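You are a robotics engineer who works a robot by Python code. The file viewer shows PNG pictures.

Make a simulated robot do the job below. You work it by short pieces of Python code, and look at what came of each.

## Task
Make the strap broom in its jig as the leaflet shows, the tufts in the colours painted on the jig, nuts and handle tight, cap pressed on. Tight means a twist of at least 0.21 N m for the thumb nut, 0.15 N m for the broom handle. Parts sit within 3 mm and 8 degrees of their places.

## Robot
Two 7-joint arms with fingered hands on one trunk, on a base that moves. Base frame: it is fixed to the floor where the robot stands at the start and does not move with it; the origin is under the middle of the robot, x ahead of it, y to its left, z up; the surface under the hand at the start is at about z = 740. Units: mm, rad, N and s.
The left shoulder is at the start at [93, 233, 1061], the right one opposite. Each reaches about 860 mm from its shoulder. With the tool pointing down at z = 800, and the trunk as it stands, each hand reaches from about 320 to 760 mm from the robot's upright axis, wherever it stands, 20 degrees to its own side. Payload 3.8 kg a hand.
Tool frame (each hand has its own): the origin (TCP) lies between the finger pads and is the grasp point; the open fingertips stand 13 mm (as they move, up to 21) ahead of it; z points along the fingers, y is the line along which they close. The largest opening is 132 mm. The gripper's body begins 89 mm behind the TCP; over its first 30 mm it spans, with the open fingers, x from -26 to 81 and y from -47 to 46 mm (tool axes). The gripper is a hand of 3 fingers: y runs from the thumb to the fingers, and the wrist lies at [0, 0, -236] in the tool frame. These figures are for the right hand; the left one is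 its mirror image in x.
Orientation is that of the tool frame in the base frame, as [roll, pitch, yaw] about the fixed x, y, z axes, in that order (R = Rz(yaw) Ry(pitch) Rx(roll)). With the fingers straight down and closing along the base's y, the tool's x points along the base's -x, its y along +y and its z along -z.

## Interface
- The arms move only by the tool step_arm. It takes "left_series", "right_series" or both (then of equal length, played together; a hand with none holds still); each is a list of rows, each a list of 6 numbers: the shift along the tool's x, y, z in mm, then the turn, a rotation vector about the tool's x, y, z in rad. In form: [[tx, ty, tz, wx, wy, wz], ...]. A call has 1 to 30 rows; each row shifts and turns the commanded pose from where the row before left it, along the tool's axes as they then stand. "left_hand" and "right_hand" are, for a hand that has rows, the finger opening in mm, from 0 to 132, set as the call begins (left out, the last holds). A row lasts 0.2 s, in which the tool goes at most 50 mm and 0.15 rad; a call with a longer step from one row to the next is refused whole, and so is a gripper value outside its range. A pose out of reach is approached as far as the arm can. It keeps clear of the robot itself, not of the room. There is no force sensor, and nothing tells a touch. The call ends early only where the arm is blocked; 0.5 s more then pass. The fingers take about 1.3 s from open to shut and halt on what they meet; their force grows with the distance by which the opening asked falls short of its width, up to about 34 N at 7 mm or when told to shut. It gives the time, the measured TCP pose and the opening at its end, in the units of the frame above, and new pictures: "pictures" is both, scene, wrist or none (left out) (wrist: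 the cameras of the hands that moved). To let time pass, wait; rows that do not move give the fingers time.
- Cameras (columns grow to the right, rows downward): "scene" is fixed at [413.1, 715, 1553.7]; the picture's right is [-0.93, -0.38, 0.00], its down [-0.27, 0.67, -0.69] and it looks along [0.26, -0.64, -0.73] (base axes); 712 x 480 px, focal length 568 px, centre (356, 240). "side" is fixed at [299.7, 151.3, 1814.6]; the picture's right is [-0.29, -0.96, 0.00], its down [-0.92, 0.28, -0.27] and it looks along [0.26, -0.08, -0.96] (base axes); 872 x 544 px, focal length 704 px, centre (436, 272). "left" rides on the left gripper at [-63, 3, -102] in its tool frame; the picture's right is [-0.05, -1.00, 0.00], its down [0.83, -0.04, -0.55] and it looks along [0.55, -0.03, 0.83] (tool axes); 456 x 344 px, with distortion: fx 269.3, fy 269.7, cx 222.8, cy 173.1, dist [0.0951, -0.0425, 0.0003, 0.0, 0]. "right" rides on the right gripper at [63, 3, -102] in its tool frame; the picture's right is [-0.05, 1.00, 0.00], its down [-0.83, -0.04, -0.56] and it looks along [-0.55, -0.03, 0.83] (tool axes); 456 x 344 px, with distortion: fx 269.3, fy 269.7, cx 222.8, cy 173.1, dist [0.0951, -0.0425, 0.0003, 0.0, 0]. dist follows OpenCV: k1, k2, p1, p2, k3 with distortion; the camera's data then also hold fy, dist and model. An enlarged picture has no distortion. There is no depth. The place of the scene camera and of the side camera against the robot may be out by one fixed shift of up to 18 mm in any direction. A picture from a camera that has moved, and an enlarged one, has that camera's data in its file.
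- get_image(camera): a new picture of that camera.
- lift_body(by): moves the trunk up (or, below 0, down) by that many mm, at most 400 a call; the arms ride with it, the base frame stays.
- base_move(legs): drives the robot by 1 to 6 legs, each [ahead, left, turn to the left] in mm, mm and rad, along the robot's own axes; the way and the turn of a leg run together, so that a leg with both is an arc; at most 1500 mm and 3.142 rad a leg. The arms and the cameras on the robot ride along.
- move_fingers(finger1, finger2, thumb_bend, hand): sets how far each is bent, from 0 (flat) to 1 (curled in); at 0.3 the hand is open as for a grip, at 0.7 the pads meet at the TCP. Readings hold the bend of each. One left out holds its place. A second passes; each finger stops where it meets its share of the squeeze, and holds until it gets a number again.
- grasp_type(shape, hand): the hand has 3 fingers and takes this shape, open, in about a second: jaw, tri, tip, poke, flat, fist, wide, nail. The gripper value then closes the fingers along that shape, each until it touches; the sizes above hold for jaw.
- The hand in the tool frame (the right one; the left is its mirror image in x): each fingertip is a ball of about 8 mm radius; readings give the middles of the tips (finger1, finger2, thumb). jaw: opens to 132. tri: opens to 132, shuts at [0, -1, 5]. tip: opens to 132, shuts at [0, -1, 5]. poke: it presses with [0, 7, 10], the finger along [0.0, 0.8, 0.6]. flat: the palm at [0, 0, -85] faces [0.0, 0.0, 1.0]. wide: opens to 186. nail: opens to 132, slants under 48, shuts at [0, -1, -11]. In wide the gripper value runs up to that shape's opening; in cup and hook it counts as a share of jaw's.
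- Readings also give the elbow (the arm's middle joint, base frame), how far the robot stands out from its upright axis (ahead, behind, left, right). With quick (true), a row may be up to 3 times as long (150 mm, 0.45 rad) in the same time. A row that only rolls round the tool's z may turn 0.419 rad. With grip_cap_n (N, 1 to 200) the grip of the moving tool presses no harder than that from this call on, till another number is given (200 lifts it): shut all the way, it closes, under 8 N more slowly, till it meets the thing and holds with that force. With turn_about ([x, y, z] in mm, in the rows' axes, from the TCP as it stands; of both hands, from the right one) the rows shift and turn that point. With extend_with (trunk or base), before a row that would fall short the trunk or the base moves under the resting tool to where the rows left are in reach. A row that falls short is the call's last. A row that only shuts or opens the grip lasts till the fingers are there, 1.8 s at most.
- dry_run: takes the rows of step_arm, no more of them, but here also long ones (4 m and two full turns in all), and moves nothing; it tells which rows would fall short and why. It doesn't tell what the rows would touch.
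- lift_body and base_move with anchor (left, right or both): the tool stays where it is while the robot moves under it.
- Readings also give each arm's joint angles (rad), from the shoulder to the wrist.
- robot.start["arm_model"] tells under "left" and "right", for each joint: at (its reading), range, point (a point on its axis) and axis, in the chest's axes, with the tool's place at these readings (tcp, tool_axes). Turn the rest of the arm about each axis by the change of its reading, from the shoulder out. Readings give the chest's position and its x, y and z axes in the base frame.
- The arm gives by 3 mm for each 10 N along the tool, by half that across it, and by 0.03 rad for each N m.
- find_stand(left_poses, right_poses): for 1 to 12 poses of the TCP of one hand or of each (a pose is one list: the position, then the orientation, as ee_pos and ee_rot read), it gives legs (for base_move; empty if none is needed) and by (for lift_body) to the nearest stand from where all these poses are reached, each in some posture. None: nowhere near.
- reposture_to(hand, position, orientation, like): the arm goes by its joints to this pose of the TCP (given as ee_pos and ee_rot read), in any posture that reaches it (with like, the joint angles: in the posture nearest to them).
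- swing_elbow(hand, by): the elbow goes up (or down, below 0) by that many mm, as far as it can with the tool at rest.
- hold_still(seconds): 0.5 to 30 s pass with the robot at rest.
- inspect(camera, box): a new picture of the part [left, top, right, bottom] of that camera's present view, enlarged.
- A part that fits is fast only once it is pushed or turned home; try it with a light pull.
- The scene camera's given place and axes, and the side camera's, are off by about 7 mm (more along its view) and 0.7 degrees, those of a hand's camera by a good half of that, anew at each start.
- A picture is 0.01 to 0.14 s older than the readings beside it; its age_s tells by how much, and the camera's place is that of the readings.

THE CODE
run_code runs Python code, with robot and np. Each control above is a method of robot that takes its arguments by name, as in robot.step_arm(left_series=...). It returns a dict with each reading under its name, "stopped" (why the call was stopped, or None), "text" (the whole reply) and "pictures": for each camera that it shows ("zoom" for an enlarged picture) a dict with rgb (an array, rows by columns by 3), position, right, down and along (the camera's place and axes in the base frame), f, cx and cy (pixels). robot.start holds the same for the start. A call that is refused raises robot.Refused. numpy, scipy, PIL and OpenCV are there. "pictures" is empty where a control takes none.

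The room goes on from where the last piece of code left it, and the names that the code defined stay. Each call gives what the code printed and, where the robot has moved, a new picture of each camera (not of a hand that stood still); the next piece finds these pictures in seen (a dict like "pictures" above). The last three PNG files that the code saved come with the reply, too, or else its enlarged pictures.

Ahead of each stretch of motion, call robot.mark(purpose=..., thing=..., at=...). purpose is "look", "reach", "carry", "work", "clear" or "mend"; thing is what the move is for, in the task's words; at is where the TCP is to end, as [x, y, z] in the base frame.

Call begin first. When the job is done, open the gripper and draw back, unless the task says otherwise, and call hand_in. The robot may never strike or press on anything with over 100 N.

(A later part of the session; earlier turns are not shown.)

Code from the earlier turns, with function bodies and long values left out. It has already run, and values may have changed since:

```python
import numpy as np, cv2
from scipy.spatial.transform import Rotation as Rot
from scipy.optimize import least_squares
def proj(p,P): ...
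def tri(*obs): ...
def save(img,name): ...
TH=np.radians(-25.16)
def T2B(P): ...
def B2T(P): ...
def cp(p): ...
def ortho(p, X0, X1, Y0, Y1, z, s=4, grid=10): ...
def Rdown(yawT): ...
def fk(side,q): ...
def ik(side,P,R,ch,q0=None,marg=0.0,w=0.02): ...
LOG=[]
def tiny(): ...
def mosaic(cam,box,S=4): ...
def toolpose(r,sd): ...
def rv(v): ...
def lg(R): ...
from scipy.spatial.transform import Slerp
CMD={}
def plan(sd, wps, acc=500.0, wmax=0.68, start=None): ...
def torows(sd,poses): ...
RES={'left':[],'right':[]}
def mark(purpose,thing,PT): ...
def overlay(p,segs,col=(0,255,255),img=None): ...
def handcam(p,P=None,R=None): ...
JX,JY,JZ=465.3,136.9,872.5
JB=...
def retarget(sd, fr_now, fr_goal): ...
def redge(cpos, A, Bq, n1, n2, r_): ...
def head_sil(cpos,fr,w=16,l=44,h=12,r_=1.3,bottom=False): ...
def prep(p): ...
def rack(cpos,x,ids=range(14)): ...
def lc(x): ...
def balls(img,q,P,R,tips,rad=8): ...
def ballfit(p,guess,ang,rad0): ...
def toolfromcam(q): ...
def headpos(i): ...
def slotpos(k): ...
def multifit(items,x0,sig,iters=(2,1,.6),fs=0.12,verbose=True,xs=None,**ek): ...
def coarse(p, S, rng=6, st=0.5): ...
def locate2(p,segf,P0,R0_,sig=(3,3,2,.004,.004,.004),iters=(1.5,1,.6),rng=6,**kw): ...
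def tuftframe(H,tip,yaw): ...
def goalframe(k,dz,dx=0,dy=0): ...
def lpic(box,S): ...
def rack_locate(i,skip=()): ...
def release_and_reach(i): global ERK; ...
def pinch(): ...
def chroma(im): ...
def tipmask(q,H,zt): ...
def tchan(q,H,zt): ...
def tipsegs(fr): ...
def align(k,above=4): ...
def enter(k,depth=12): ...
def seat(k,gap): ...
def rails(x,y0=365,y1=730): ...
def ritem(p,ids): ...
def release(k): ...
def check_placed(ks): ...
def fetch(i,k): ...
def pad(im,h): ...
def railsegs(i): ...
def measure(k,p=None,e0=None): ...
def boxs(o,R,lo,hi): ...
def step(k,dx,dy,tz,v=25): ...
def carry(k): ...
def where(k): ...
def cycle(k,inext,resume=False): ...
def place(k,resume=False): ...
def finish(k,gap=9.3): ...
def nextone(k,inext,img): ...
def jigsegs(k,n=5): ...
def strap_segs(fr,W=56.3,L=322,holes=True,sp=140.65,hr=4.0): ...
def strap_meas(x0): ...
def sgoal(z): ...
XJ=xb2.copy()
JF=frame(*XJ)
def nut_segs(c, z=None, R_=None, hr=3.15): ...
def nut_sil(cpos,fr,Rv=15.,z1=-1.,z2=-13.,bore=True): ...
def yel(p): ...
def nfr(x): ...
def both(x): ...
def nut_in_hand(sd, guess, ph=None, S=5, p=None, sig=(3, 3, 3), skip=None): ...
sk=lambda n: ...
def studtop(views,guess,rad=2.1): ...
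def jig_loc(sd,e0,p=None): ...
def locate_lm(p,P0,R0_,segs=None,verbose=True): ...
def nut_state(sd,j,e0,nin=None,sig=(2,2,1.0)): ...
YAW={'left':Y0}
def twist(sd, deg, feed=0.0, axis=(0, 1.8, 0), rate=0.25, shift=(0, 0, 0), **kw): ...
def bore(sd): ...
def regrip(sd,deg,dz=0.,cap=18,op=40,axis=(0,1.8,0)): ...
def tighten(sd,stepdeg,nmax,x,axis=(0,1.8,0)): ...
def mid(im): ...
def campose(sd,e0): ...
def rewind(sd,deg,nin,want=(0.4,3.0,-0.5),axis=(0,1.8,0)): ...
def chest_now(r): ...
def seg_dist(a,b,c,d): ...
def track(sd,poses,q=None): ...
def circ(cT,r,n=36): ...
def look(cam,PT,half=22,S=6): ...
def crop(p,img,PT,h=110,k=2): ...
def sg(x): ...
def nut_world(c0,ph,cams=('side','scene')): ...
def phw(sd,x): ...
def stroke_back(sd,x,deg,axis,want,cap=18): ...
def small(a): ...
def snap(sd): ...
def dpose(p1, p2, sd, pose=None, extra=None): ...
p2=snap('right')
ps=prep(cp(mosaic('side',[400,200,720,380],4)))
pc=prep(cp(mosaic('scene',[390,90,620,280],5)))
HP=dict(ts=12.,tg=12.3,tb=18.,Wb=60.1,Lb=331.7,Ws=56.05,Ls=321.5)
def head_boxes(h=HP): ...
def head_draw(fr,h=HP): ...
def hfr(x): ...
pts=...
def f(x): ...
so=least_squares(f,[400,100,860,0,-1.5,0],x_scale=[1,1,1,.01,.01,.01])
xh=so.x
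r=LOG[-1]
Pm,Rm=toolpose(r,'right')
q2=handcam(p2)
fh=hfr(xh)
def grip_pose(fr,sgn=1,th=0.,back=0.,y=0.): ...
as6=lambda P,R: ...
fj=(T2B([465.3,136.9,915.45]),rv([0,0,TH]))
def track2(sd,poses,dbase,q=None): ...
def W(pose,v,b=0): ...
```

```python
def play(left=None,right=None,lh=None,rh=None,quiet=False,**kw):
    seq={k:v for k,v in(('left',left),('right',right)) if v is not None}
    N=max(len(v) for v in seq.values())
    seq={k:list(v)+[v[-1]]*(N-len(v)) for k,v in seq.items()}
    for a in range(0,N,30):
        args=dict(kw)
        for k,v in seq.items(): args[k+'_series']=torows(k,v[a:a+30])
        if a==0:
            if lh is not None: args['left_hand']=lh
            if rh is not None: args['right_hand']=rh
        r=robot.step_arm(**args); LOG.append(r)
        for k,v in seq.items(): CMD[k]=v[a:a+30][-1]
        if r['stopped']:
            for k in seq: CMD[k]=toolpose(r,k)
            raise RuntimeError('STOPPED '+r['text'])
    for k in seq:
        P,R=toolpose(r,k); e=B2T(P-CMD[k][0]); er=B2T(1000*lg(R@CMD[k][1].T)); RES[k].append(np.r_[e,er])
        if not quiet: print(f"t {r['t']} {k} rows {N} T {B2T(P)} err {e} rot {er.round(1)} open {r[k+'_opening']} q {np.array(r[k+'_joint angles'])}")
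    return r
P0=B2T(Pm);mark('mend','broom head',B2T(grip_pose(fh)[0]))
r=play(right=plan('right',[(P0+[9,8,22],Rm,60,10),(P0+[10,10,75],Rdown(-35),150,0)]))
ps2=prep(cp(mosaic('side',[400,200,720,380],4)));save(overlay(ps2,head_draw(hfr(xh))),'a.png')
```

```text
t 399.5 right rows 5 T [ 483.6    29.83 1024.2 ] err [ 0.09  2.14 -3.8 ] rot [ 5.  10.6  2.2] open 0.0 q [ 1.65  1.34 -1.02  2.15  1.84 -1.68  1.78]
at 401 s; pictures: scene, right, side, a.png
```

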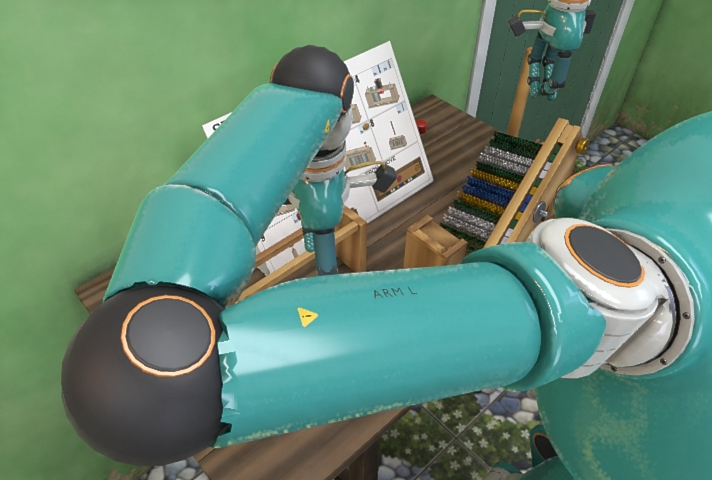

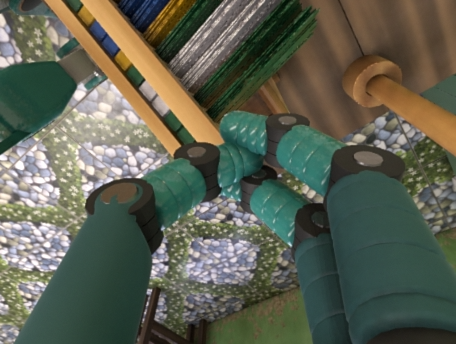

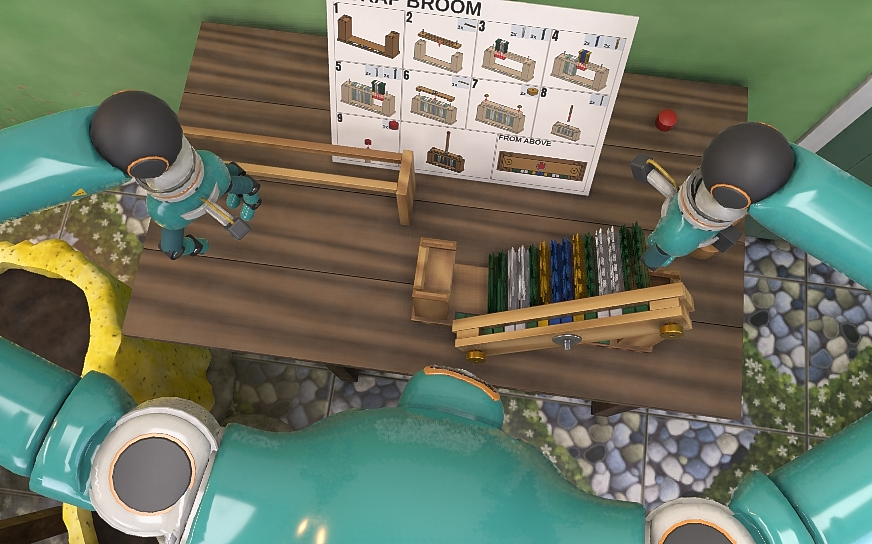

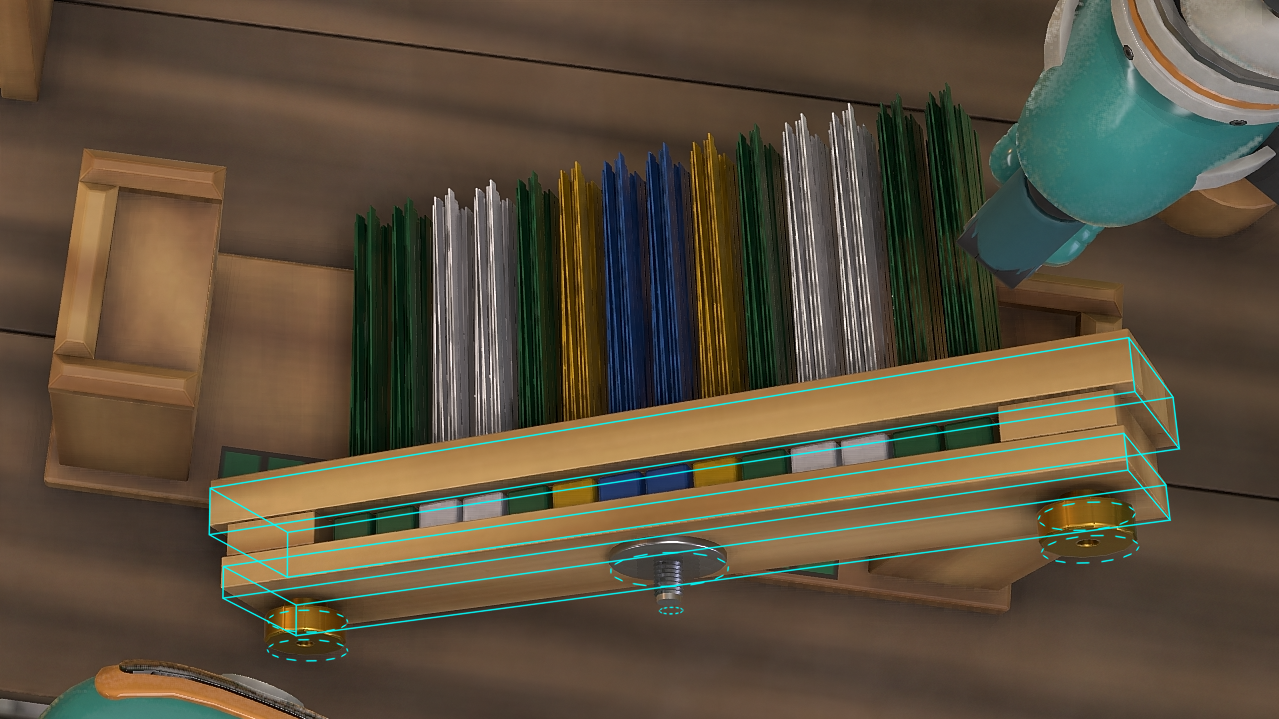

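```python
r=robot.base_move(legs=[[-220,-11,0]],anchor='left');LOG.append(r);print(r['text'])
for sd in('left','right'): print(sd,B2T(toolpose(r,sd)[0]),B2T(CMD[sd][0]))
```

```text
t: 405.2
left_ee_pos: [628.8, 305.1, 1029.1]
left_ee_rot: [3.138, -0.003, 0.555]
left_opening: 47.3
left_shape: jaw
left_bend: [0.56, 0.56, 0.56]
left_fingertips: [[-12.4, 31.0, 4.1], [12.5, 30.7, 5.1], [-0.7, -32.7, 3.9]]
left_joint angles: [1.925, 1.691, -1.419, 2.22, -1.232, 1.522, -2.735]
left_elbow: [553.6, 597.4, 1267.8]
right_ee_pos: [406.5, -157.9, 1022.9]
right_ee_rot: [-3.13, 0.002, 0.523]
right_opening: 0.0
right_shape: jaw
right_bend: [0.72, 0.75, 0.88]
right_fingertips: [[12.2, 5.8, 1.8], [-12.5, -4.2, 2.3], [0.2, 8.2, -3.5]]
right_joint angles: [1.649, 1.342, -1.016, 2.155, 1.84, -1.682, 1.785]
right_elbow: [169.3, -337.9, 1218.6]
trunk travel left (down, up): [-450.0, 32.0]
robot x, y, heading: [169.4, 209.1, -0.484]
stands out: [443.0, 280.0, 597.0, 545.0]
chest position: [174.0, 206.1, 1154.6]
chest axes: [[0.8531, -0.451, -0.2624], [0.4673, 0.8841, 0.0], [0.232, -0.1226, 0.965]]
stopped in leg 1: the robot was blocked (the scanner: something stands in the base's way); the commanded pose is now the measured one
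left [ 439.43  543.49 1029.1 ] [ 440.  540. 1030.]
right [ 435.06   29.9  1022.9 ] [ 483.5    27.69 1028.  ]
at 405 s; pictures: scene, right, side
```

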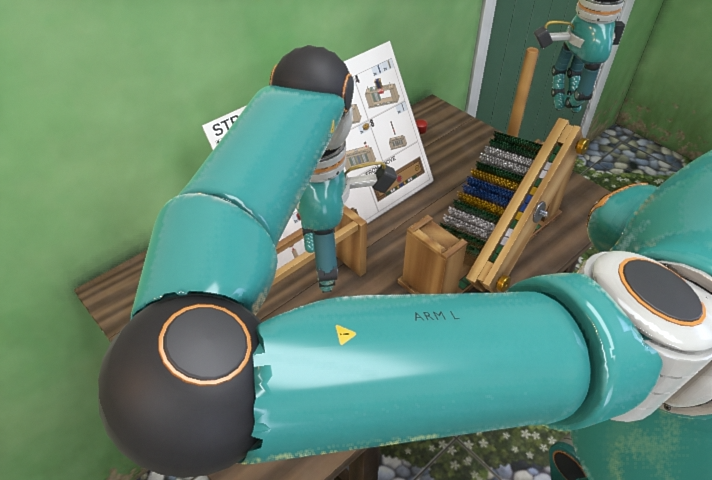

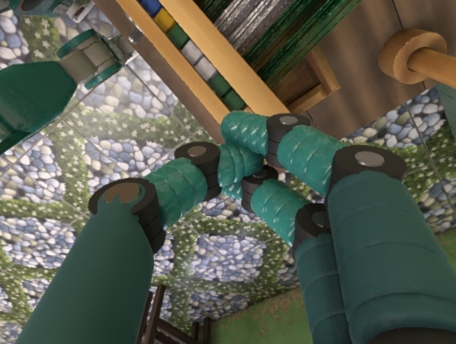

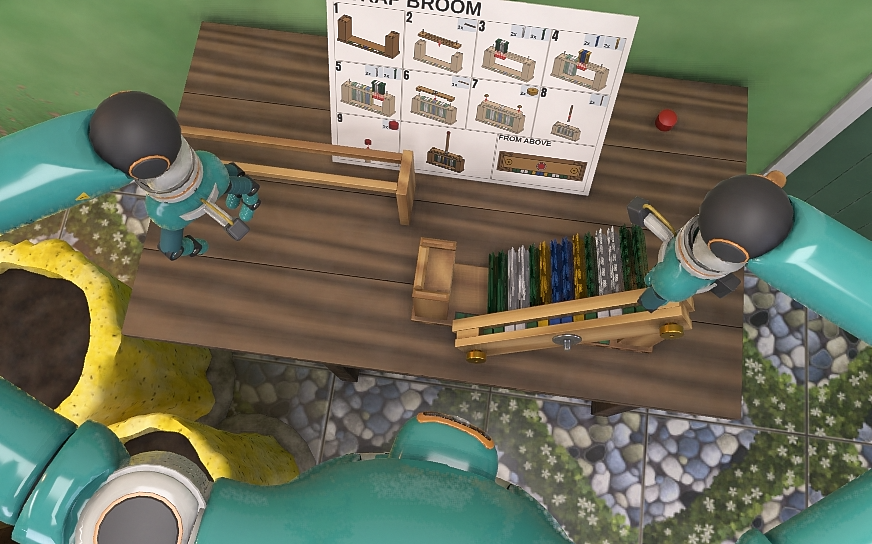

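```python
for sd in('left','right'): CMD[sd]=toolpose(r,sd)
pf=cp(mosaic('side',[0,220,400,544],2.2))
save(np.hstack([ortho(pf,-100,600,200,1100,0,s=.8,grid=100),ortho(pf,-100,600,200,1100,700,s=.8,grid=100)]),'a.png');save(pf['rgb'],'b.png')
print(B2T(np.array([169.4,209.1,0])))
save(snap('left')['rgb'],'c.png')
```

```text
[ 64.43 261.28   0.  ]
at 412 s; pictures: a.png, b.png, c.png
```

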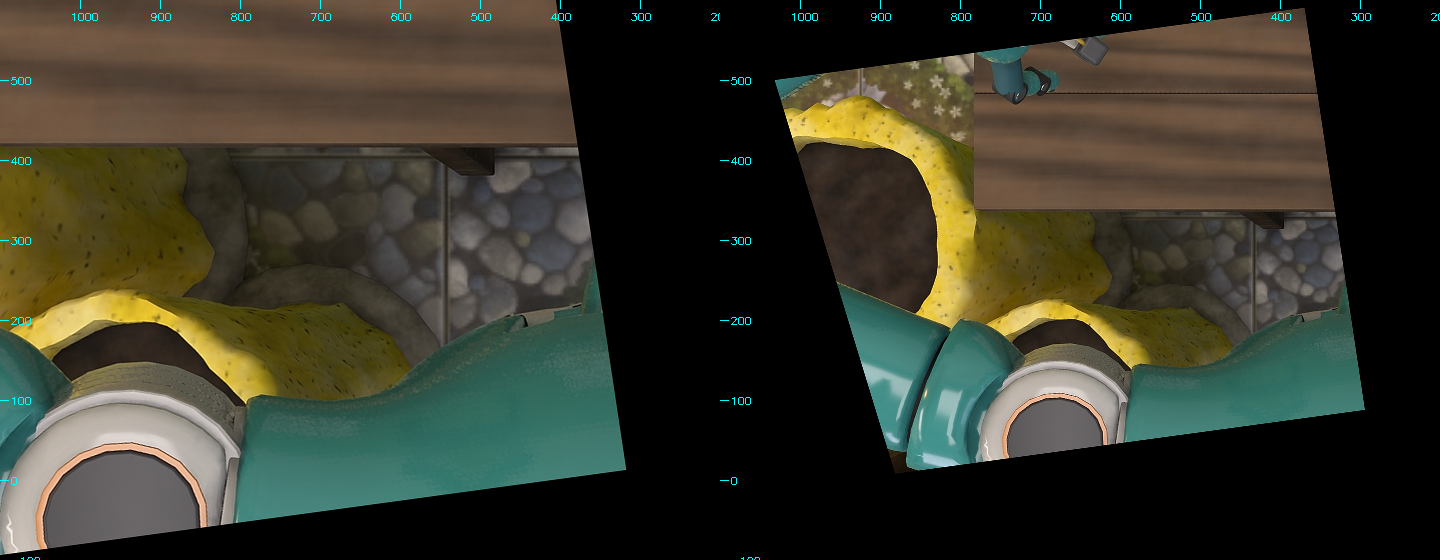

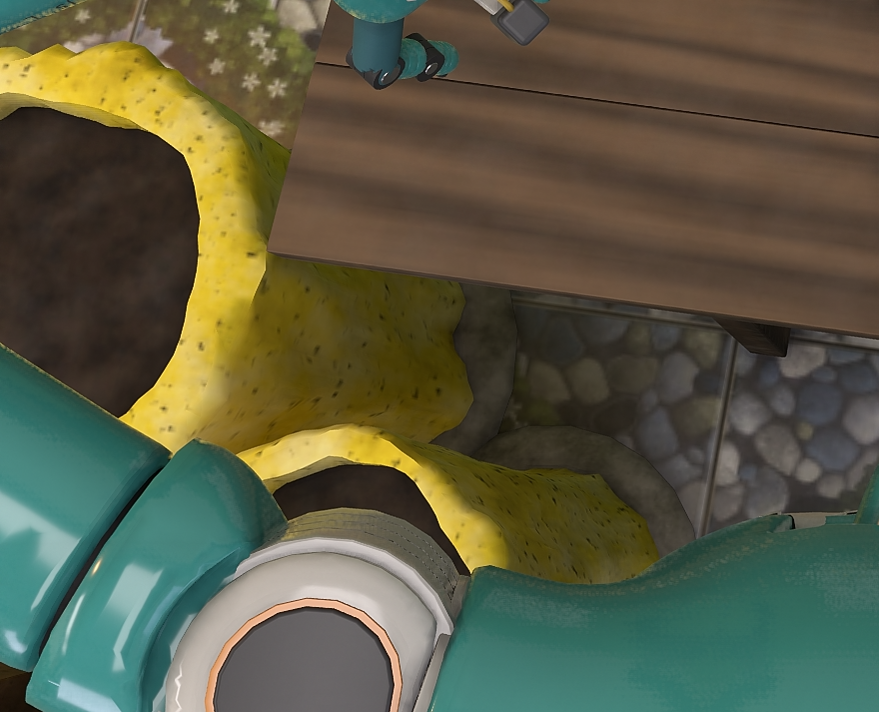

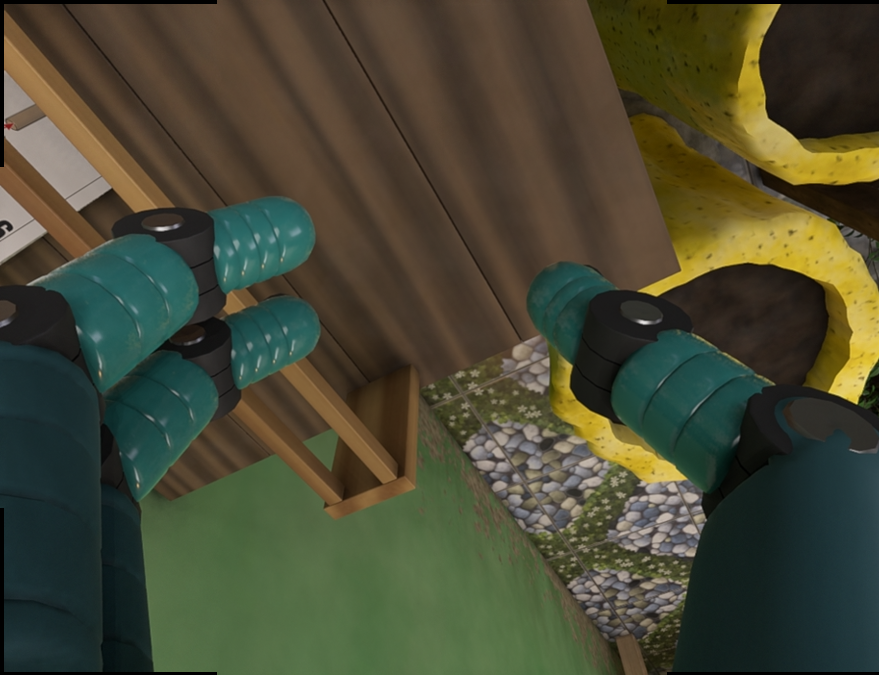

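```python
h=r['robot x, y, heading'][2];d=T2B(np.array([-169,-70,0.]));leg=[float(d[0]*np.cos(h)+d[1]*np.sin(h)),float(-d[0]*np.sin(h)+d[1]*np.cos(h)),0];print(leg)
r=robot.base_move(legs=[leg],anchor='left');LOG.append(r);print(r['text'])
for sd in('left','right'): CMD[sd]=toolpose(r,sd);print(sd,B2T(CMD[sd][0]))
print(B2T(np.r_[r['robot x, y, heading'][:2],0]))
```

```text
[-165.6896571254611, -77.51088647181851, 0]
t: 417.0
left_ee_pos: [627.7, 303.4, 1028.5]
left_ee_rot: [3.138, -0.003, 0.555]
left_opening: 47.3
left_shape: jaw
left_bend: [0.56, 0.56, 0.56]
left_fingertips: [[-12.4, 31.0, 4.1], [12.5, 30.7, 5.1], [-0.7, -32.7, 3.9]]
left_joint angles: [1.857, 1.557, -1.415, 1.84, -1.286, 1.562, -2.986]
left_elbow: [485.5, 565.3, 1258.4]
right_ee_pos: [308.5, -153.5, 1024.5]
right_ee_rot: [-3.13, 0.002, 0.523]
right_opening: 0.0
right_shape: jaw
right_bend: [0.71, 0.75, 0.88]
right_fingertips: [[12.3, 7.0, 3.0], [-12.3, -3.0, 2.0], [0.2, 8.2, -3.5]]
right_joint angles: [1.649, 1.342, -1.016, 2.155, 1.84, -1.682, 1.785]
right_elbow: [69.1, -335.2, 1222.0]
trunk travel left (down, up): [-450.0, 32.0]
robot x, y, heading: [68.4, 214.6, -0.488]
stands out: [520.0, 280.0, 582.0, 545.0]
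chest position: [77.2, 208.9, 1153.9]
chest axes: [[0.8531, -0.451, -0.2625], [0.4674, 0.8841, 0.0], [0.2321, -0.1227, 0.9649]]
cut short: leg 1
left [ 439.16  541.48 1028.5 ]
right [ 344.49   -7.78 1024.5 ]
[-29.33 223.32   0.  ]
at 417 s; pictures: scene, right, side
```

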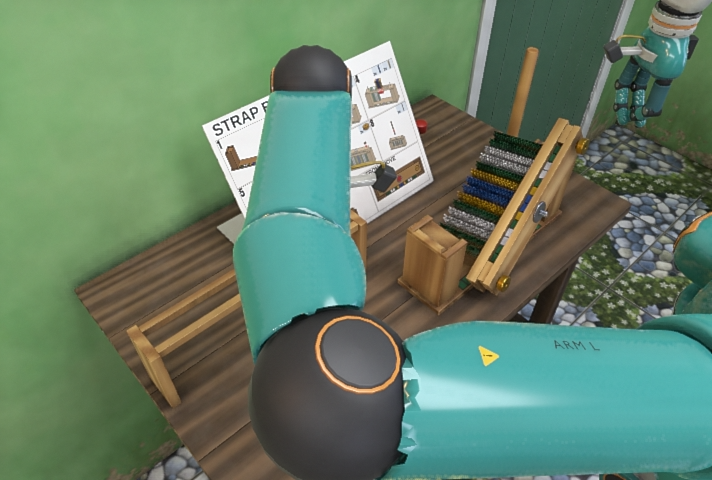

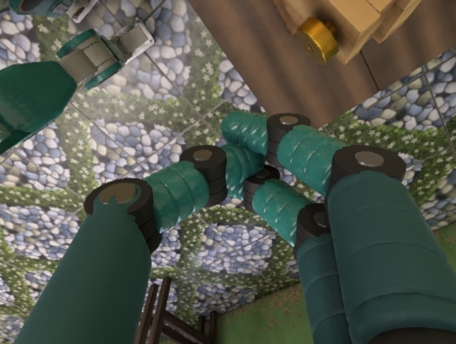

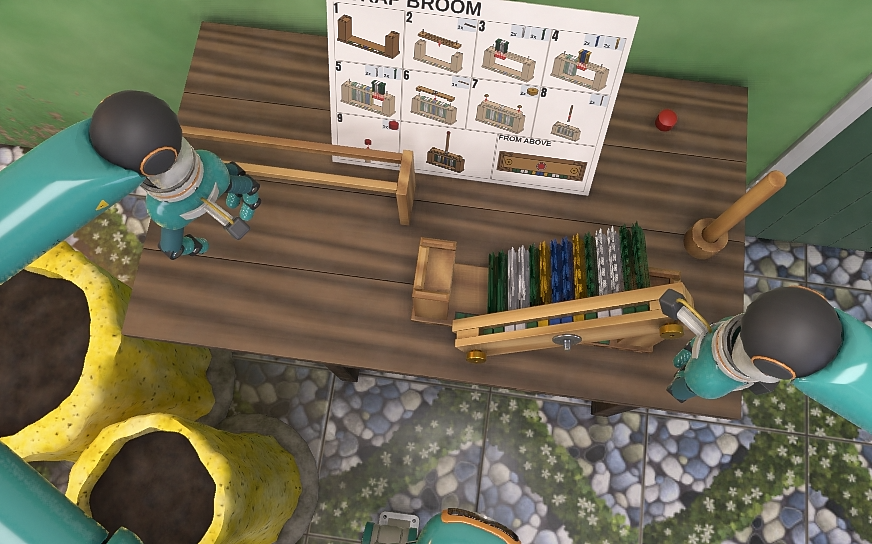

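```python
def vis_edges(p,fr,h=HP,occl=None):
    # visible box edges of bar and strap, with an across-direction each
    o,R=fr;c=R.T@(p['position']-o);B=head_boxes(h);S=[]
    def hidden(X):
        d=c-X
        for lo,hi in B+[((-22,-158,B[1][1][2]),(22,158,B[0][0][2])),((-17,-119,-140),(17,119,B[1][0][2]))]:
            with np.errstate(divide='ignore',invalid='ignore'):
                t1=(np.array(lo)+.3-X)/d;t2=(np.array(hi)-.3-X)/d
            a,b=np.nanmax(np.minimum(t1,t2)),np.nanmin(np.maximum(t1,t2))
            if b>max(a,0): return True
        return False
    for lo,hi in B:
        for A,Bq in boxs(np.zeros(3),np.eye(3),lo,hi):
            L=np.linalg.norm(Bq-A);n=max(1,int(L/25));D=(Bq-A)/L
            for k in range(n):
                a=A+(Bq-A)*(k+.08)/n;b=A+(Bq-A)*(k+.92)/n
                if hidden(a) or hidden(b): continue
                N=np.cross(D,c-(a+b)/2);N/=np.linalg.norm(N);S.append((a,b,N))
    return S
def fit_head(ps_,x0,iters=(2.5,1.5,.8,.5),sig=(3,3,3,.03,.03,.03)):
    x=np.array(x0,float)
    for rep in range(2):
        its=[]
        for p in ps_:
            E=vis_edges(p,hfr(x))
            def it(x,p=p,E=E):
                o,R=hfr(x);return p,[(o+R@a,o+R@b,R@n,0) for a,b,n in E]
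            its.append(it)
        x=multifit(its,x0,sig,iters=iters if rep==0 else iters[-2:],xs=x,thr=5,step=3,verbose=rep==1)
    return x,[overlay(p,it(x)[1]) for p,it in zip(ps_,its)]
ps=prep(cp(mosaic('side',[400,200,720,380],4)));pc=prep(cp(mosaic('scene',[390,100,620,310],5)))
pts=[((0,-140.75,15),[(ps,1087,543)]),((0,0,17.5),[(ps,667,598)]),((0,140.75,15),[(ps,304,644)]),((30,-165.85,-42.3),[(ps,1127,329)]),((30,165.85,-42.3),[(ps,212,481)])]
def f(x):
    o,R=hfr(x);return np.r_[np.concatenate([proj(p,o+R@np.array(X))[0]-(u,v) for X,ob in pts for p,u,v in ob]),(x[2]-xh[2])/1.]
x0=least_squares(f,xh,x_scale=[1,1,1,.01,.01,.01]).x;print(x0)
xh2,im=fit_head([ps,pc],x0);print(xh2,B2T(hfr(xh2)[1].T));save(im[0],'a.png');save(im[1],'b.png')
```

```text
[397.28  99.87 854.08  -0.33  -1.38   0.52]
fit [(476, 0.091), (497, 0.087)]
[397.03  99.82 855.39  -0.33  -1.4    0.53] [[ 0.09  0.53  0.84]
 [-0.16  0.84 -0.52]
 [-0.98 -0.09  0.16]]
at 422 s; pictures: a.png, b.png
```

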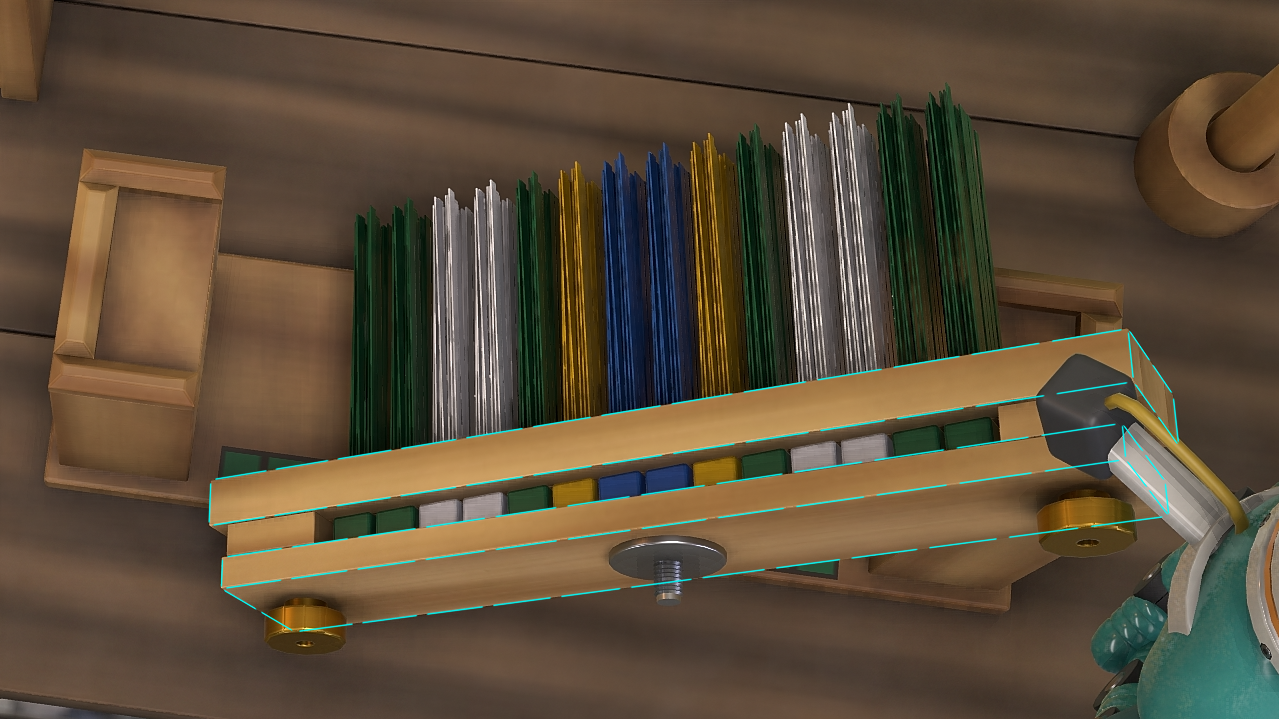

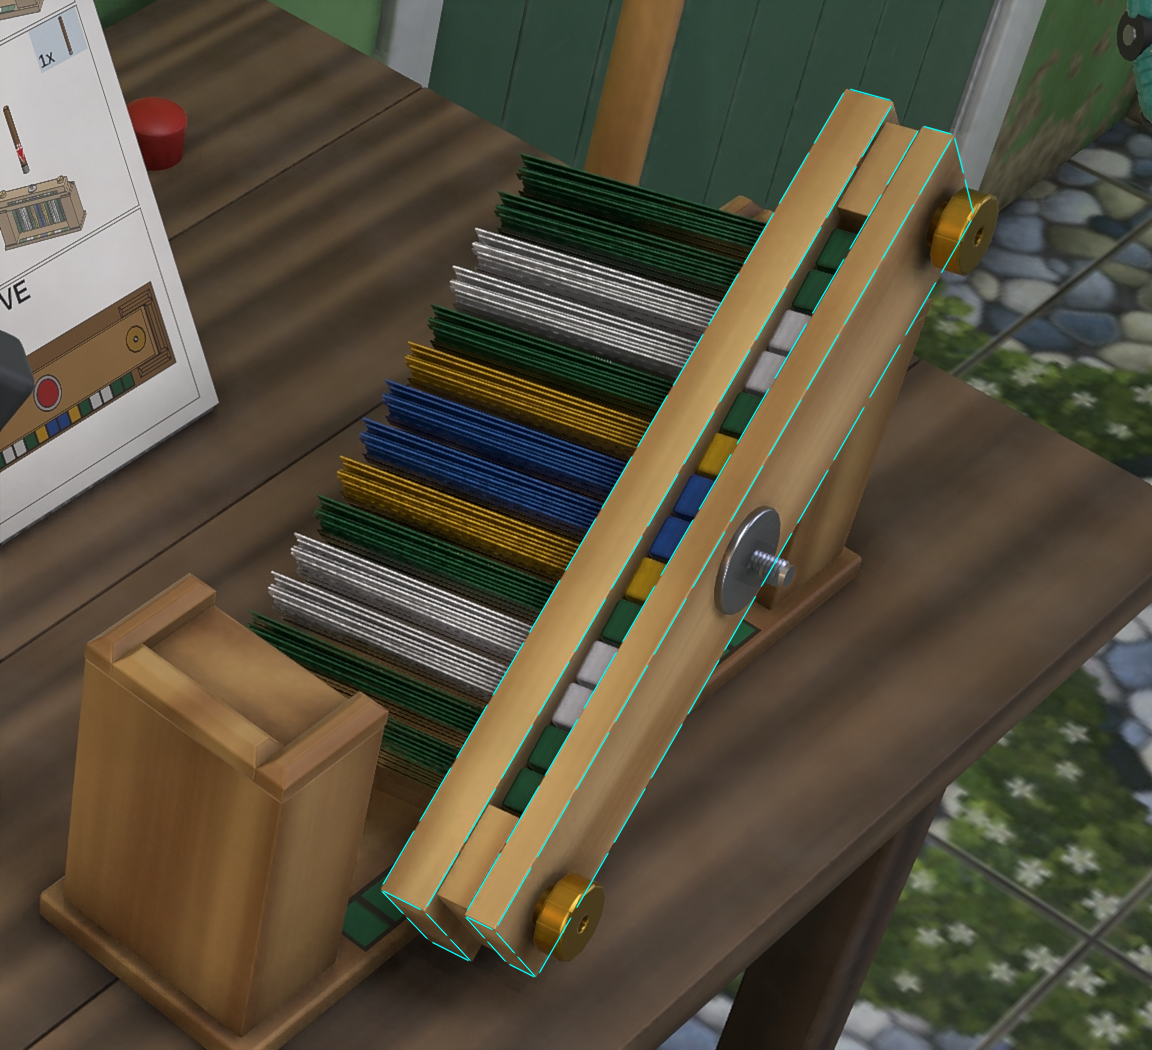

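```python
fh=hfr(xh2);o,R=fh;row=[]
for cam in('side','scene'):
    rr=[]
    for y in(140.75,-140.75):
        c=B2T(o+R@np.array([0,y,6]));p=look(cam,c,25);rr.append(crop(p,p['rgb'],c,90,3))
    row.append(np.hstack(rr))
save(np.vstack(row),'a.png')
def dry(sd,poses,start=None):
    # dry run of a long path, thinned to 30 rows
    k=max(1,int(np.ceil(len(poses)/30)));ps_=poses[::-1][::k][::-1]
    return robot.dry_run(**{sd+'_series':torows(sd,ps_)})['text']
g=grip_pose(fh);pre=grip_pose(fh,1,0,70);hov=grip_pose(fj,1,0,135);fin=grip_pose(fj)
up=(g[0]+[0,0,90],g[1])
Rmid=Slerp([0,1],Rot.from_matrix([CMD['right'][1],pre[1]]))(0.75).as_matrix()
p_in=plan('right',[(np.array([315,50,950.]),Rmid,160,50),W(pre,120)])
allp=p_in+plan('right',[W(g,60)],start=pre)+plan('right',[W(up,100,40),W(hov,150)],start=g)+plan('right',[W(fin,100)],start=hov)
t=track('right',allp)
for i in range(0,len(allp),3): print(i,B2T(allp[i][0]).round(),t[i][0],t[i][1][3].round(),t[i][1][5].round())
print(len(p_in),dry('right',p_in));print(dry('right',allp))
```

```text
0 [ 343.   -5. 1021.] [ 1.66  1.33 -1.02  2.2   1.8  -1.68  1.8 ] [ 209. -269. 1220.] [ 335.   -0. 1257.]
3 [ 335.   11. 1000.] [ 1.68  1.26 -1.09  2.48  1.46 -1.71  1.9 ] [ 230. -253. 1215.] [ 258.   45. 1221.]
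6 [327.  28. 978.] [ 1.67  1.08 -1.29  2.72  1.02 -1.9   2.  ] [ 269. -215. 1189.] [ 184.   71. 1161.]
9 [323.  44. 956.] [ 1.63  0.85 -1.72  2.8   0.37 -2.17  1.96] [ 302. -163. 1138.] [ 128.   75. 1085.]
12 [335.  73. 907.] [ 1.61  0.61 -2.18  2.59 -0.17 -2.25  1.89] [ 319. -105. 1097.] [111.  77. 981.]
15 [356.  96. 862.] [ 1.58  0.47 -2.37  2.33 -0.35 -2.21  1.87] [ 320.  -68. 1072.] [124.  76. 899.]
18 [385.  99. 857.] [ 1.62  0.5  -2.34  2.27 -0.32 -2.09  1.89] [ 323.  -75. 1086.] [153.  78. 894.]
21 [418. 102. 852.] [ 1.65  0.53 -2.32  2.19 -0.29 -1.98  1.91] [ 325.  -80. 1099.] [185.  81. 889.]
24 [425. 102. 880.] [ 1.72  0.57 -2.3   2.25 -0.26 -1.96  1.89] [ 328.  -85. 1124.] [193.  82. 917.]
27 [429. 106. 940.] [ 1.85  0.65 -2.23  2.4  -0.16 -1.94  1.84] [ 328.  -96. 1176.] [197.  86. 979.]
30 [436. 112. 962.] [ 1.97  0.82 -1.89  2.44  0.43 -1.64  1.79] [ 310. -128. 1236.] [ 232.  116. 1081.]
33 [446. 121. 984.] [ 2.08  0.92 -1.69  2.25  1.04 -1.38  1.59] [ 292. -143. 1277.] [ 299.  136. 1168.]
36 [ 457.  129. 1005.] [ 2.11  0.9  -1.58  1.91  1.58 -1.34  1.29] [ 291. -136. 1287.] [ 386.  142. 1230.]
39 [ 465.  137. 1022.] [ 2.08  0.82 -1.53  1.56  1.91 -1.48  1.09] [ 304. -114. 1276.] [ 465.  137. 1258.]
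42 [465. 137. 974.] [ 2.01  0.8  -1.56  1.59  1.85 -1.4   1.12] [ 311. -115. 1254.] [ 465.  137. 1210.]
45 [465. 137. 916.] [ 1.93  0.77 -1.61  1.59  1.77 -1.3   1.14] [ 318. -113. 1225.] [ 465.  137. 1152.]
16 right hand would fall short: row 5, 6, 7, 8, 9, 10, 11, 12, 13, 14, 15, 16 (row 5: joint 4 at its end (1 is at the shoulder); short by 6.0 mm and 0.087 rad; another posture of the arm reaches the last pose; with extend_with the robot looks for a place from which the rows are in reach)
right fingertips at the last pose, as now bent (base frame): [[369.0, -54.0, 860.0], [360.0, -78.0, 865.0], [361.0, -60.0, 870.0]]
right hand would fall short: row 3, 4, 5, 6, 7, 8, 9, 10, 11, 12, 13, 14, 15, 16 (row 3: joint 4 at its end (1 is at the shoulder); short by 16.0 mm and 0.227 rad; another posture of the arm reaches the last pose; with extend_with the robot looks for a place from which the rows are in reach)
right fingertips at the last pose, as now bent (base frame): [[489.0, -67.0, 885.0], [470.0, -84.0, 885.0], [486.0, -79.0, 891.0]]
at 428 s; pictures: scene, side, a.png
```

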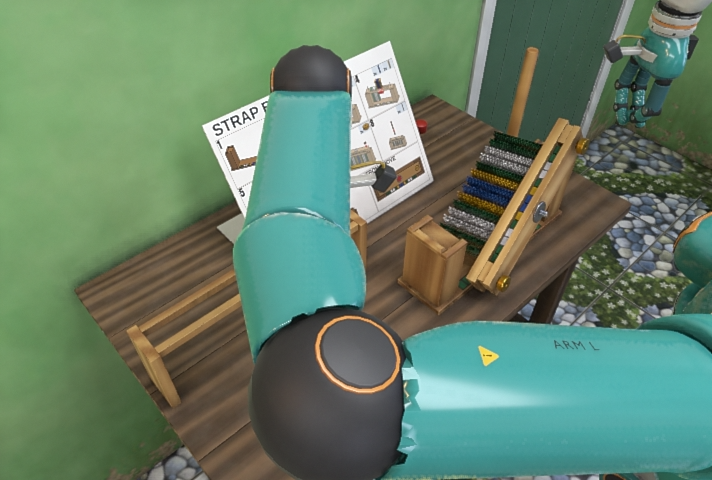

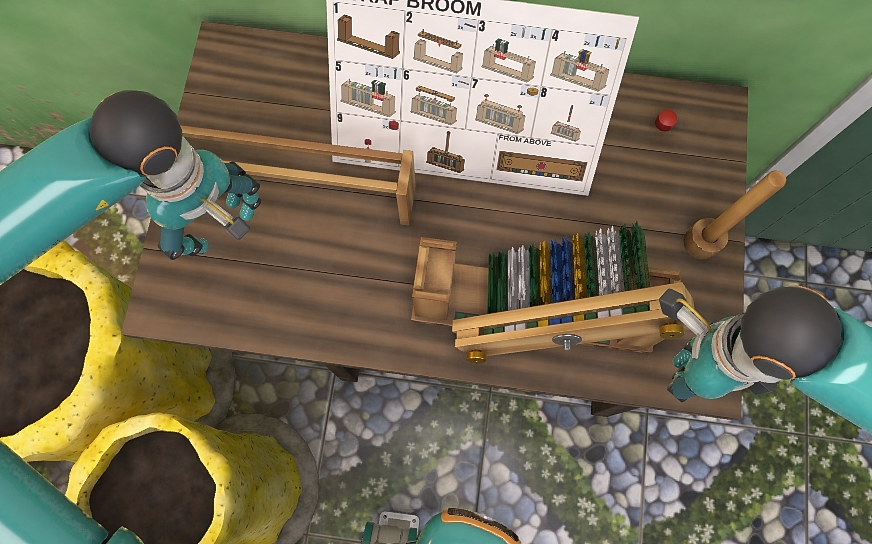

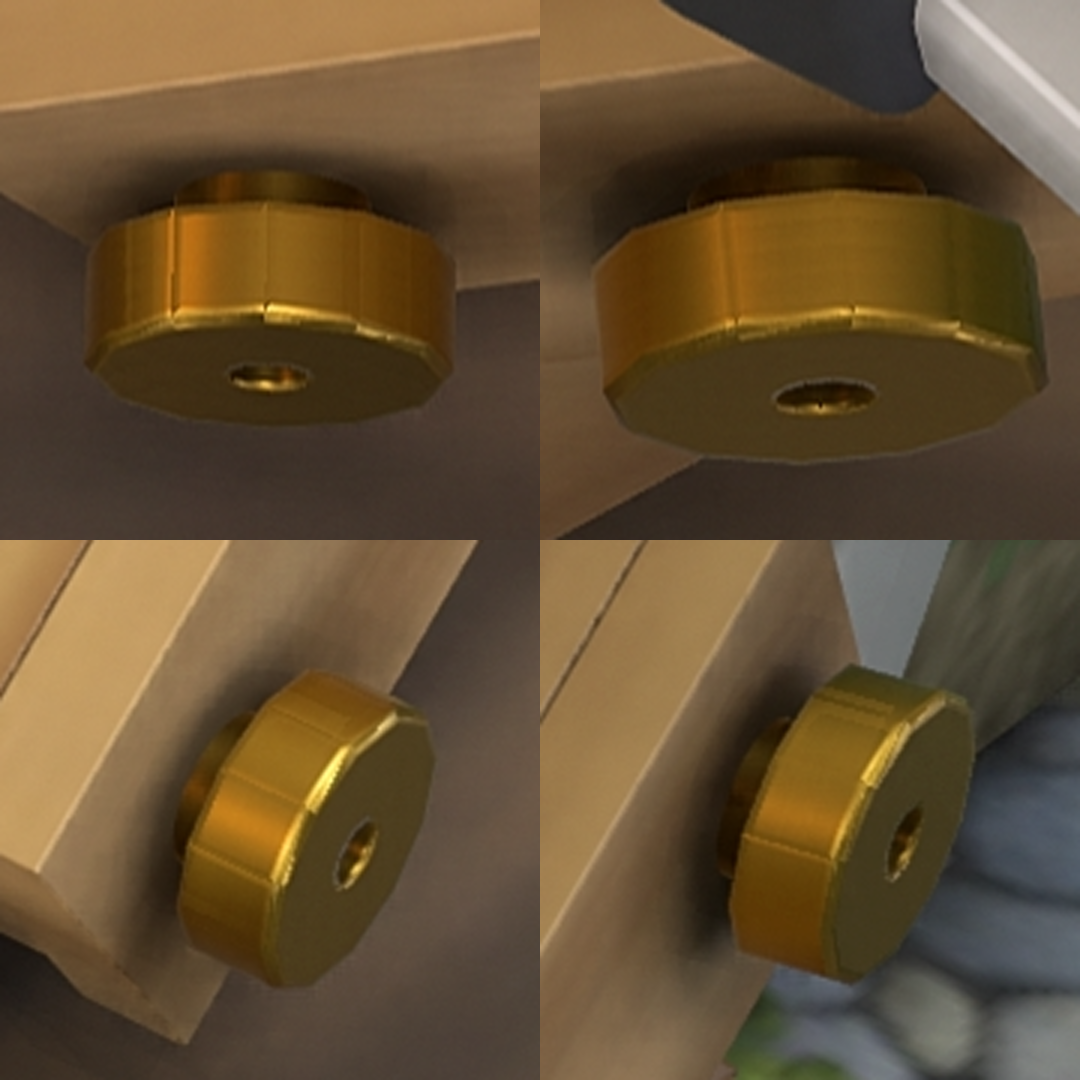

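```python
def ikpath(sd,poses,dbase,q=None,dz=0):
    ch=chest_now(LOG[-1]);ch=(ch[0]+T2B(dbase),ch[1]);q=np.array(LOG[-1][sd+'_joint angles']) if q is None else q;out=[]
    for P,R in poses:
        q,e,mg=ik(sd,P,R,ch,q);out.append((q,e,mg.min(),B2T(fk(sd,q)[2]@ch[1].T+ch[0])))
    return out
for db in([-70,0,0],[-100,0,0],[-100,-30,0]):
    db=np.array(db,float);st=(CMD['right'][0]+T2B(db),CMD['right'][1])
    p_in=plan('right',[(np.array([300,60,880.]),Slerp([0,1],Rot.from_matrix([st[1],pre[1]]))(0.45).as_matrix(),160,40),W(pre,120)],start=st)
    allp=p_in+plan('right',[W(g,60)],start=pre)+plan('right',[W(up,100,40),W(hov,150)],start=g)+plan('right',[W(fin,100)],start=hov)
    t=track2('right',allp,db);Q_=np.array([a[0] for a in t]);print(db,'q4 range',Q_[:,3].min(),Q_[:,3].max(),'q6',Q_[:,5].min(),'q3',Q_[:,2].min())
    t=ikpath('right',allp[::3],db);print('  ik err',max(a[1] for a in t),'margin',[round(a[2],2) for a in t])
# nut heights in the head frame
o,R=fh
for y in(140.75,-140.75):
    c=B2T(o+R@np.array([0,y,6]));pp=[look(cam,c,25) for cam in('side','scene')]
    pix={140.75:[(268,378),(355,853-540)],-140.75:[(826-540,398),(905-540,843-540)]}[y]
    ob=[]
    for p,(a,b) in zip(pp,pix):
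        u,v=proj(p,T2B(c))[0].astype(int);ob.append((p,u-90+a/3,v-90+b/3))
    X,res=tri(*ob);print(y,R.T@(X-o),res)
tiny()
```

```text
[-70.   0.   0.] q4 range 1.1717023831221434 2.4625092272865867 q6 -1.8999105548114974 q3 -2.2059872073428832
  ik err 0.0023663251598048628 margin [np.float64(0.32), np.float64(0.11), np.float64(0.05), np.float64(0.09), np.float64(0.07), np.float64(0.07), np.float64(0.19), np.float64(0.26), np.float64(0.31), np.float64(0.27), np.float64(0.34), np.float64(0.63), np.float64(0.42), np.float64(0.4), np.float64(0.53), np.float64(0.66)]
[-100.    0.    0.] q4 range 0.9542372603333543 2.3786237358909204 q6 -1.787200273677645 q3 -2.113364567205634
  ik err 0.0011902394590357415 margin [np.float64(0.33), np.float64(0.17), np.float64(0.14), np.float64(0.17), np.float64(0.19), np.float64(0.25), np.float64(0.35), np.float64(0.46), np.float64(0.46), np.float64(0.36), np.float64(0.44), np.float64(0.56), np.float64(0.36), np.float64(0.31), np.float64(0.4), np.float64(0.48)]
[-100.  -30.    0.] q4 range 0.8767067197280431 2.342614465132478 q6 -1.8320199197045157 q3 -2.1673461036108415
  ik err 0.003187234569548562 margin [np.float64(0.34), np.float64(0.19), np.float64(0.18), np.float64(0.21), np.float64(0.17), np.float64(0.17), np.float64(0.28), np.float64(0.31), np.float64(0.37), np.float64(0.4), np.float64(0.5), np.float64(0.7), np.float64(0.34), np.float64(0.29), np.float64(0.38), np.float64(0.47)]
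140.75 [  0.18 140.8   15.13] [0.05 0.05]
-140.75 [  -0.52 -140.72   15.32] [0.13 0.13]
at 432 s; pictures: a.png
```

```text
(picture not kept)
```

```python
h=LOG[-1]['robot x, y, heading'][2];d=T2B(np.array([-100,-15,0.]));leg=[float(d[0]*np.cos(h)+d[1]*np.sin(h)),float(-d[0]*np.sin(h)+d[1]*np.cos(h)),0]
r=robot.base_move(legs=[leg]);LOG.append(r);print(r['stopped'],r['text'][-330:])
for sd in('left','right'): CMD[sd]=toolpose(r,sd);print(sd,B2T(CMD[sd][0]))
print(B2T(np.r_[r['robot x, y, heading'][:2],0]))
st=CMD['right']
p_in=plan('right',[(np.array([295,60,890.]),Slerp([0,1],Rot.from_matrix([st[1],pre[1]]))(0.5).as_matrix(),160,40),W(pre,120)])
allp=p_in+plan('right',[W(g,60)],start=pre)+plan('right',[W(up,100,40),W(hov,150)],start=g)+plan('right',[W(fin,100)],start=hov)
print(len(p_in),dry('right',p_in));print(dry('right',allp))
t=track('right',allp)
for i in range(0,len(allp),3): print(i,B2T(allp[i][0]).round(),t[i][0],t[i][1][3].round(),t[i][1][5].round())
```

```text
None 6, 2.155, 1.84, -1.682, 1.785]
right_elbow: [-23.8, -299.6, 1217.0]
trunk travel left (down, up): [-450.0, 32.0]
robot x, y, heading: [-28.8, 242.9, -0.488]
stands out: [521.0, 280.0, 583.0, 545.0]
chest position: [-18.9, 237.9, 1155.0]
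chest axes: [[0.8529, -0.4509, -0.263], [0.4674, 0.8841, -0.0001], [0.2326, -0.1229, 0.9648]]
left [ 340.01  527.94 1028.7 ]
right [ 245.22  -22.7  1023.6 ]
[-129.34  207.61    0.  ]
15 every row is in reach
right fingertips at the last pose, as now bent (base frame): [[368.0, -54.0, 862.0], [360.0, -78.0, 866.0], [361.0, -60.0, 871.0]]
every row is in reach
right fingertips at the last pose, as now bent (base frame): [[489.0, -67.0, 885.0], [469.0, -84.0, 886.0], [486.0, -79.0, 891.0]]
0 [ 248.  -18. 1016.] [ 1.65  1.32 -1.03  2.18  1.78 -1.67  1.8 ] [ 113. -282. 1217.] [ 242.  -14. 1252.]
3 [269.  18. 959.] [ 1.63  1.13 -1.19  2.36  1.31 -1.67  1.89] [ 156. -246. 1187.] [ 194.   50. 1180.]
6 [291.  51. 905.] [ 1.58  0.91 -1.46  2.41  0.75 -1.77  1.91] [ 192. -198. 1141.] [ 150.   94. 1090.]
9 [317.  73. 881.] [ 1.57  0.78 -1.75  2.36  0.25 -1.83  1.84] [ 206. -164. 1114.] [ 122.  104. 1011.]
12 [343.  89. 868.] [ 1.58  0.69 -2.03  2.23 -0.17 -1.82  1.77] [ 213. -141. 1101.] [117.  89. 936.]
15 [363.  97. 861.] [ 1.59  0.64 -2.14  2.1  -0.34 -1.78  1.76] [ 216. -130. 1097.] [131.  76. 898.]
18 [396. 100. 856.] [ 1.61  0.64 -2.12  2.   -0.32 -1.67  1.78] [ 218. -127. 1102.] [163.  79. 892.]
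21 [425. 102. 851.] [ 1.62  0.63 -2.11  1.91 -0.3  -1.58  1.79] [ 219. -123. 1104.] [192.  82. 888.]
24 [425. 102. 899.] [ 1.71  0.7  -2.08  2.03 -0.24 -1.59  1.75] [ 221. -135. 1141.] [192.  82. 936.]
27 [431. 108. 948.] [ 1.84  0.78 -1.96  2.13  0.04 -1.51  1.68] [ 217. -144. 1191.] [ 205.   97. 1015.]
30 [439. 115. 970.] [ 1.98  0.83 -1.77  2.05  0.66 -1.31  1.53] [ 210. -143. 1241.] [ 251.  124. 1112.]
33 [450. 124. 991.] [ 2.06  0.8  -1.65  1.74  1.27 -1.23  1.22] [ 209. -126. 1266.] [ 326.  139. 1192.]
36 [ 460.  132. 1012.] [ 2.05  0.67 -1.55  1.26  1.73 -1.41  0.9 ] [ 222.  -84. 1259.] [ 418.  141. 1244.]
39 [ 465.  137. 1013.] [ 2.03  0.54 -1.52  0.94  1.88 -1.56  0.76] [ 230.  -48. 1243.] [ 465.  137. 1249.]
42 [465. 137. 954.] [ 1.95  0.53 -1.55  0.98  1.84 -1.46  0.78] [ 235.  -52. 1215.] [ 465.  137. 1191.]
45 [465. 137. 896.] [ 1.87  0.5  -1.58  0.97  1.8  -1.37  0.79] [ 238.  -51. 1184.] [ 465.  137. 1133.]
at 437 s; pictures: scene, right, left, side
```

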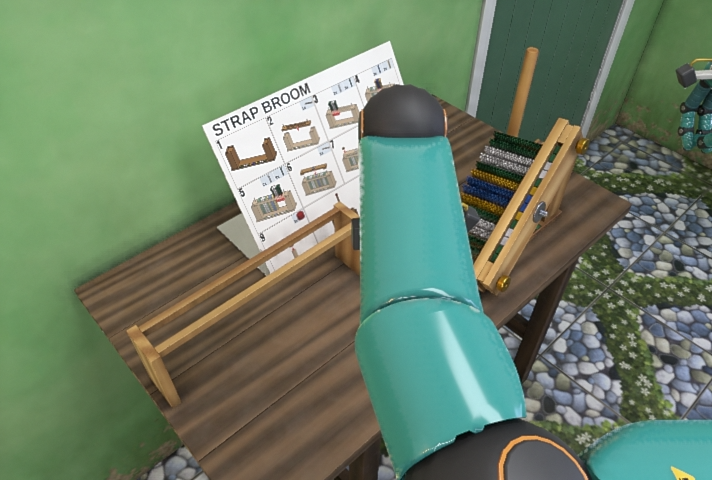

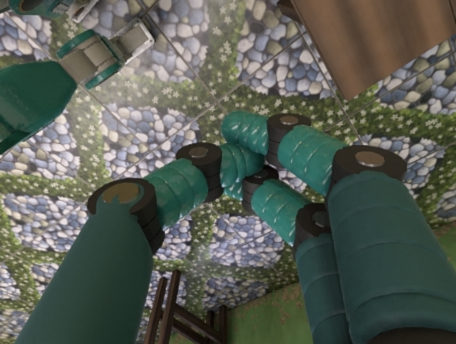

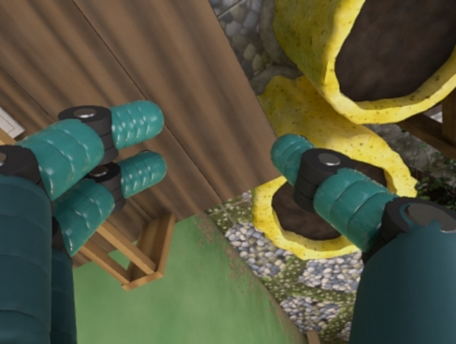

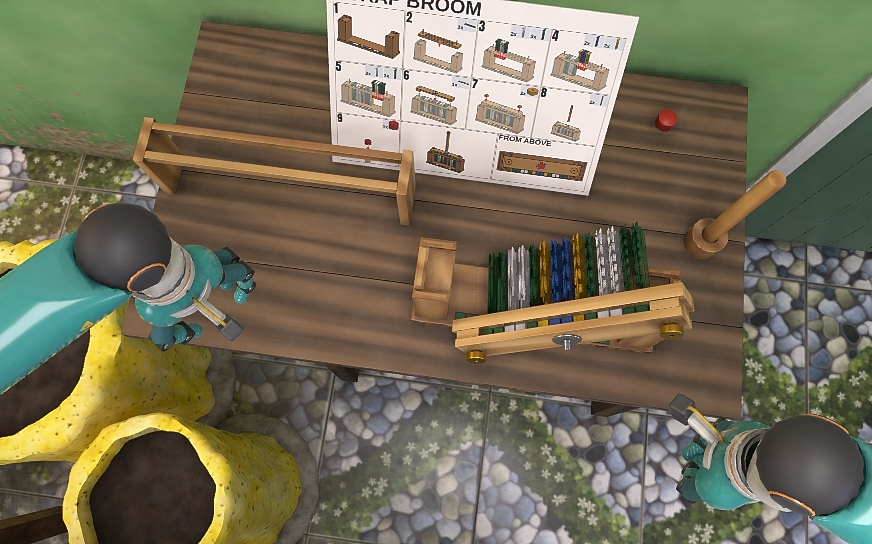

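```python
mark('mend','broom head',B2T(g[0]))
pl=plan('left',[(np.array([425,610,1020.]),10,120,0)])
print(dry('left',pl))
r=play(left=pl,right=p_in,rh=100,grip_cap_n=34);YAW['left']=10
print(r['right_fingertips'])
ph_=snap('right');q=handcam(ph_);save(overlay(q,head_draw(fh)),'a.png')
```

```text
every row is in reach
left fingertips at the last pose, as now bent (base frame): [[671.0, 351.0, 1015.0], [677.0, 374.0, 1015.0], [613.0, 379.0, 1016.0]]
t 441.2 left rows 15 T [ 424.11  608.32 1020.1 ] err [-0.89 -1.68  0.1 ] rot [ 2.1 -0.2 -1.2] open 47.3 q [ 1.81  1.42 -1.45  1.33 -1.33  1.59 -2.62]
t 441.2 right rows 15 T [355.81  94.43 863.9 ] err [-0.38 -1.8   2.03] rot [-0.4  3.1  2. ] open 97.9 q [ 1.58  0.66 -2.13  2.14 -0.36 -1.79  1.73]
[[12.7, 57.9, 4.9], [-11.7, 57.5, 5.0], [0.3, -60.0, 3.1]]
at 441 s; pictures: scene, right, left, side, a.png
```

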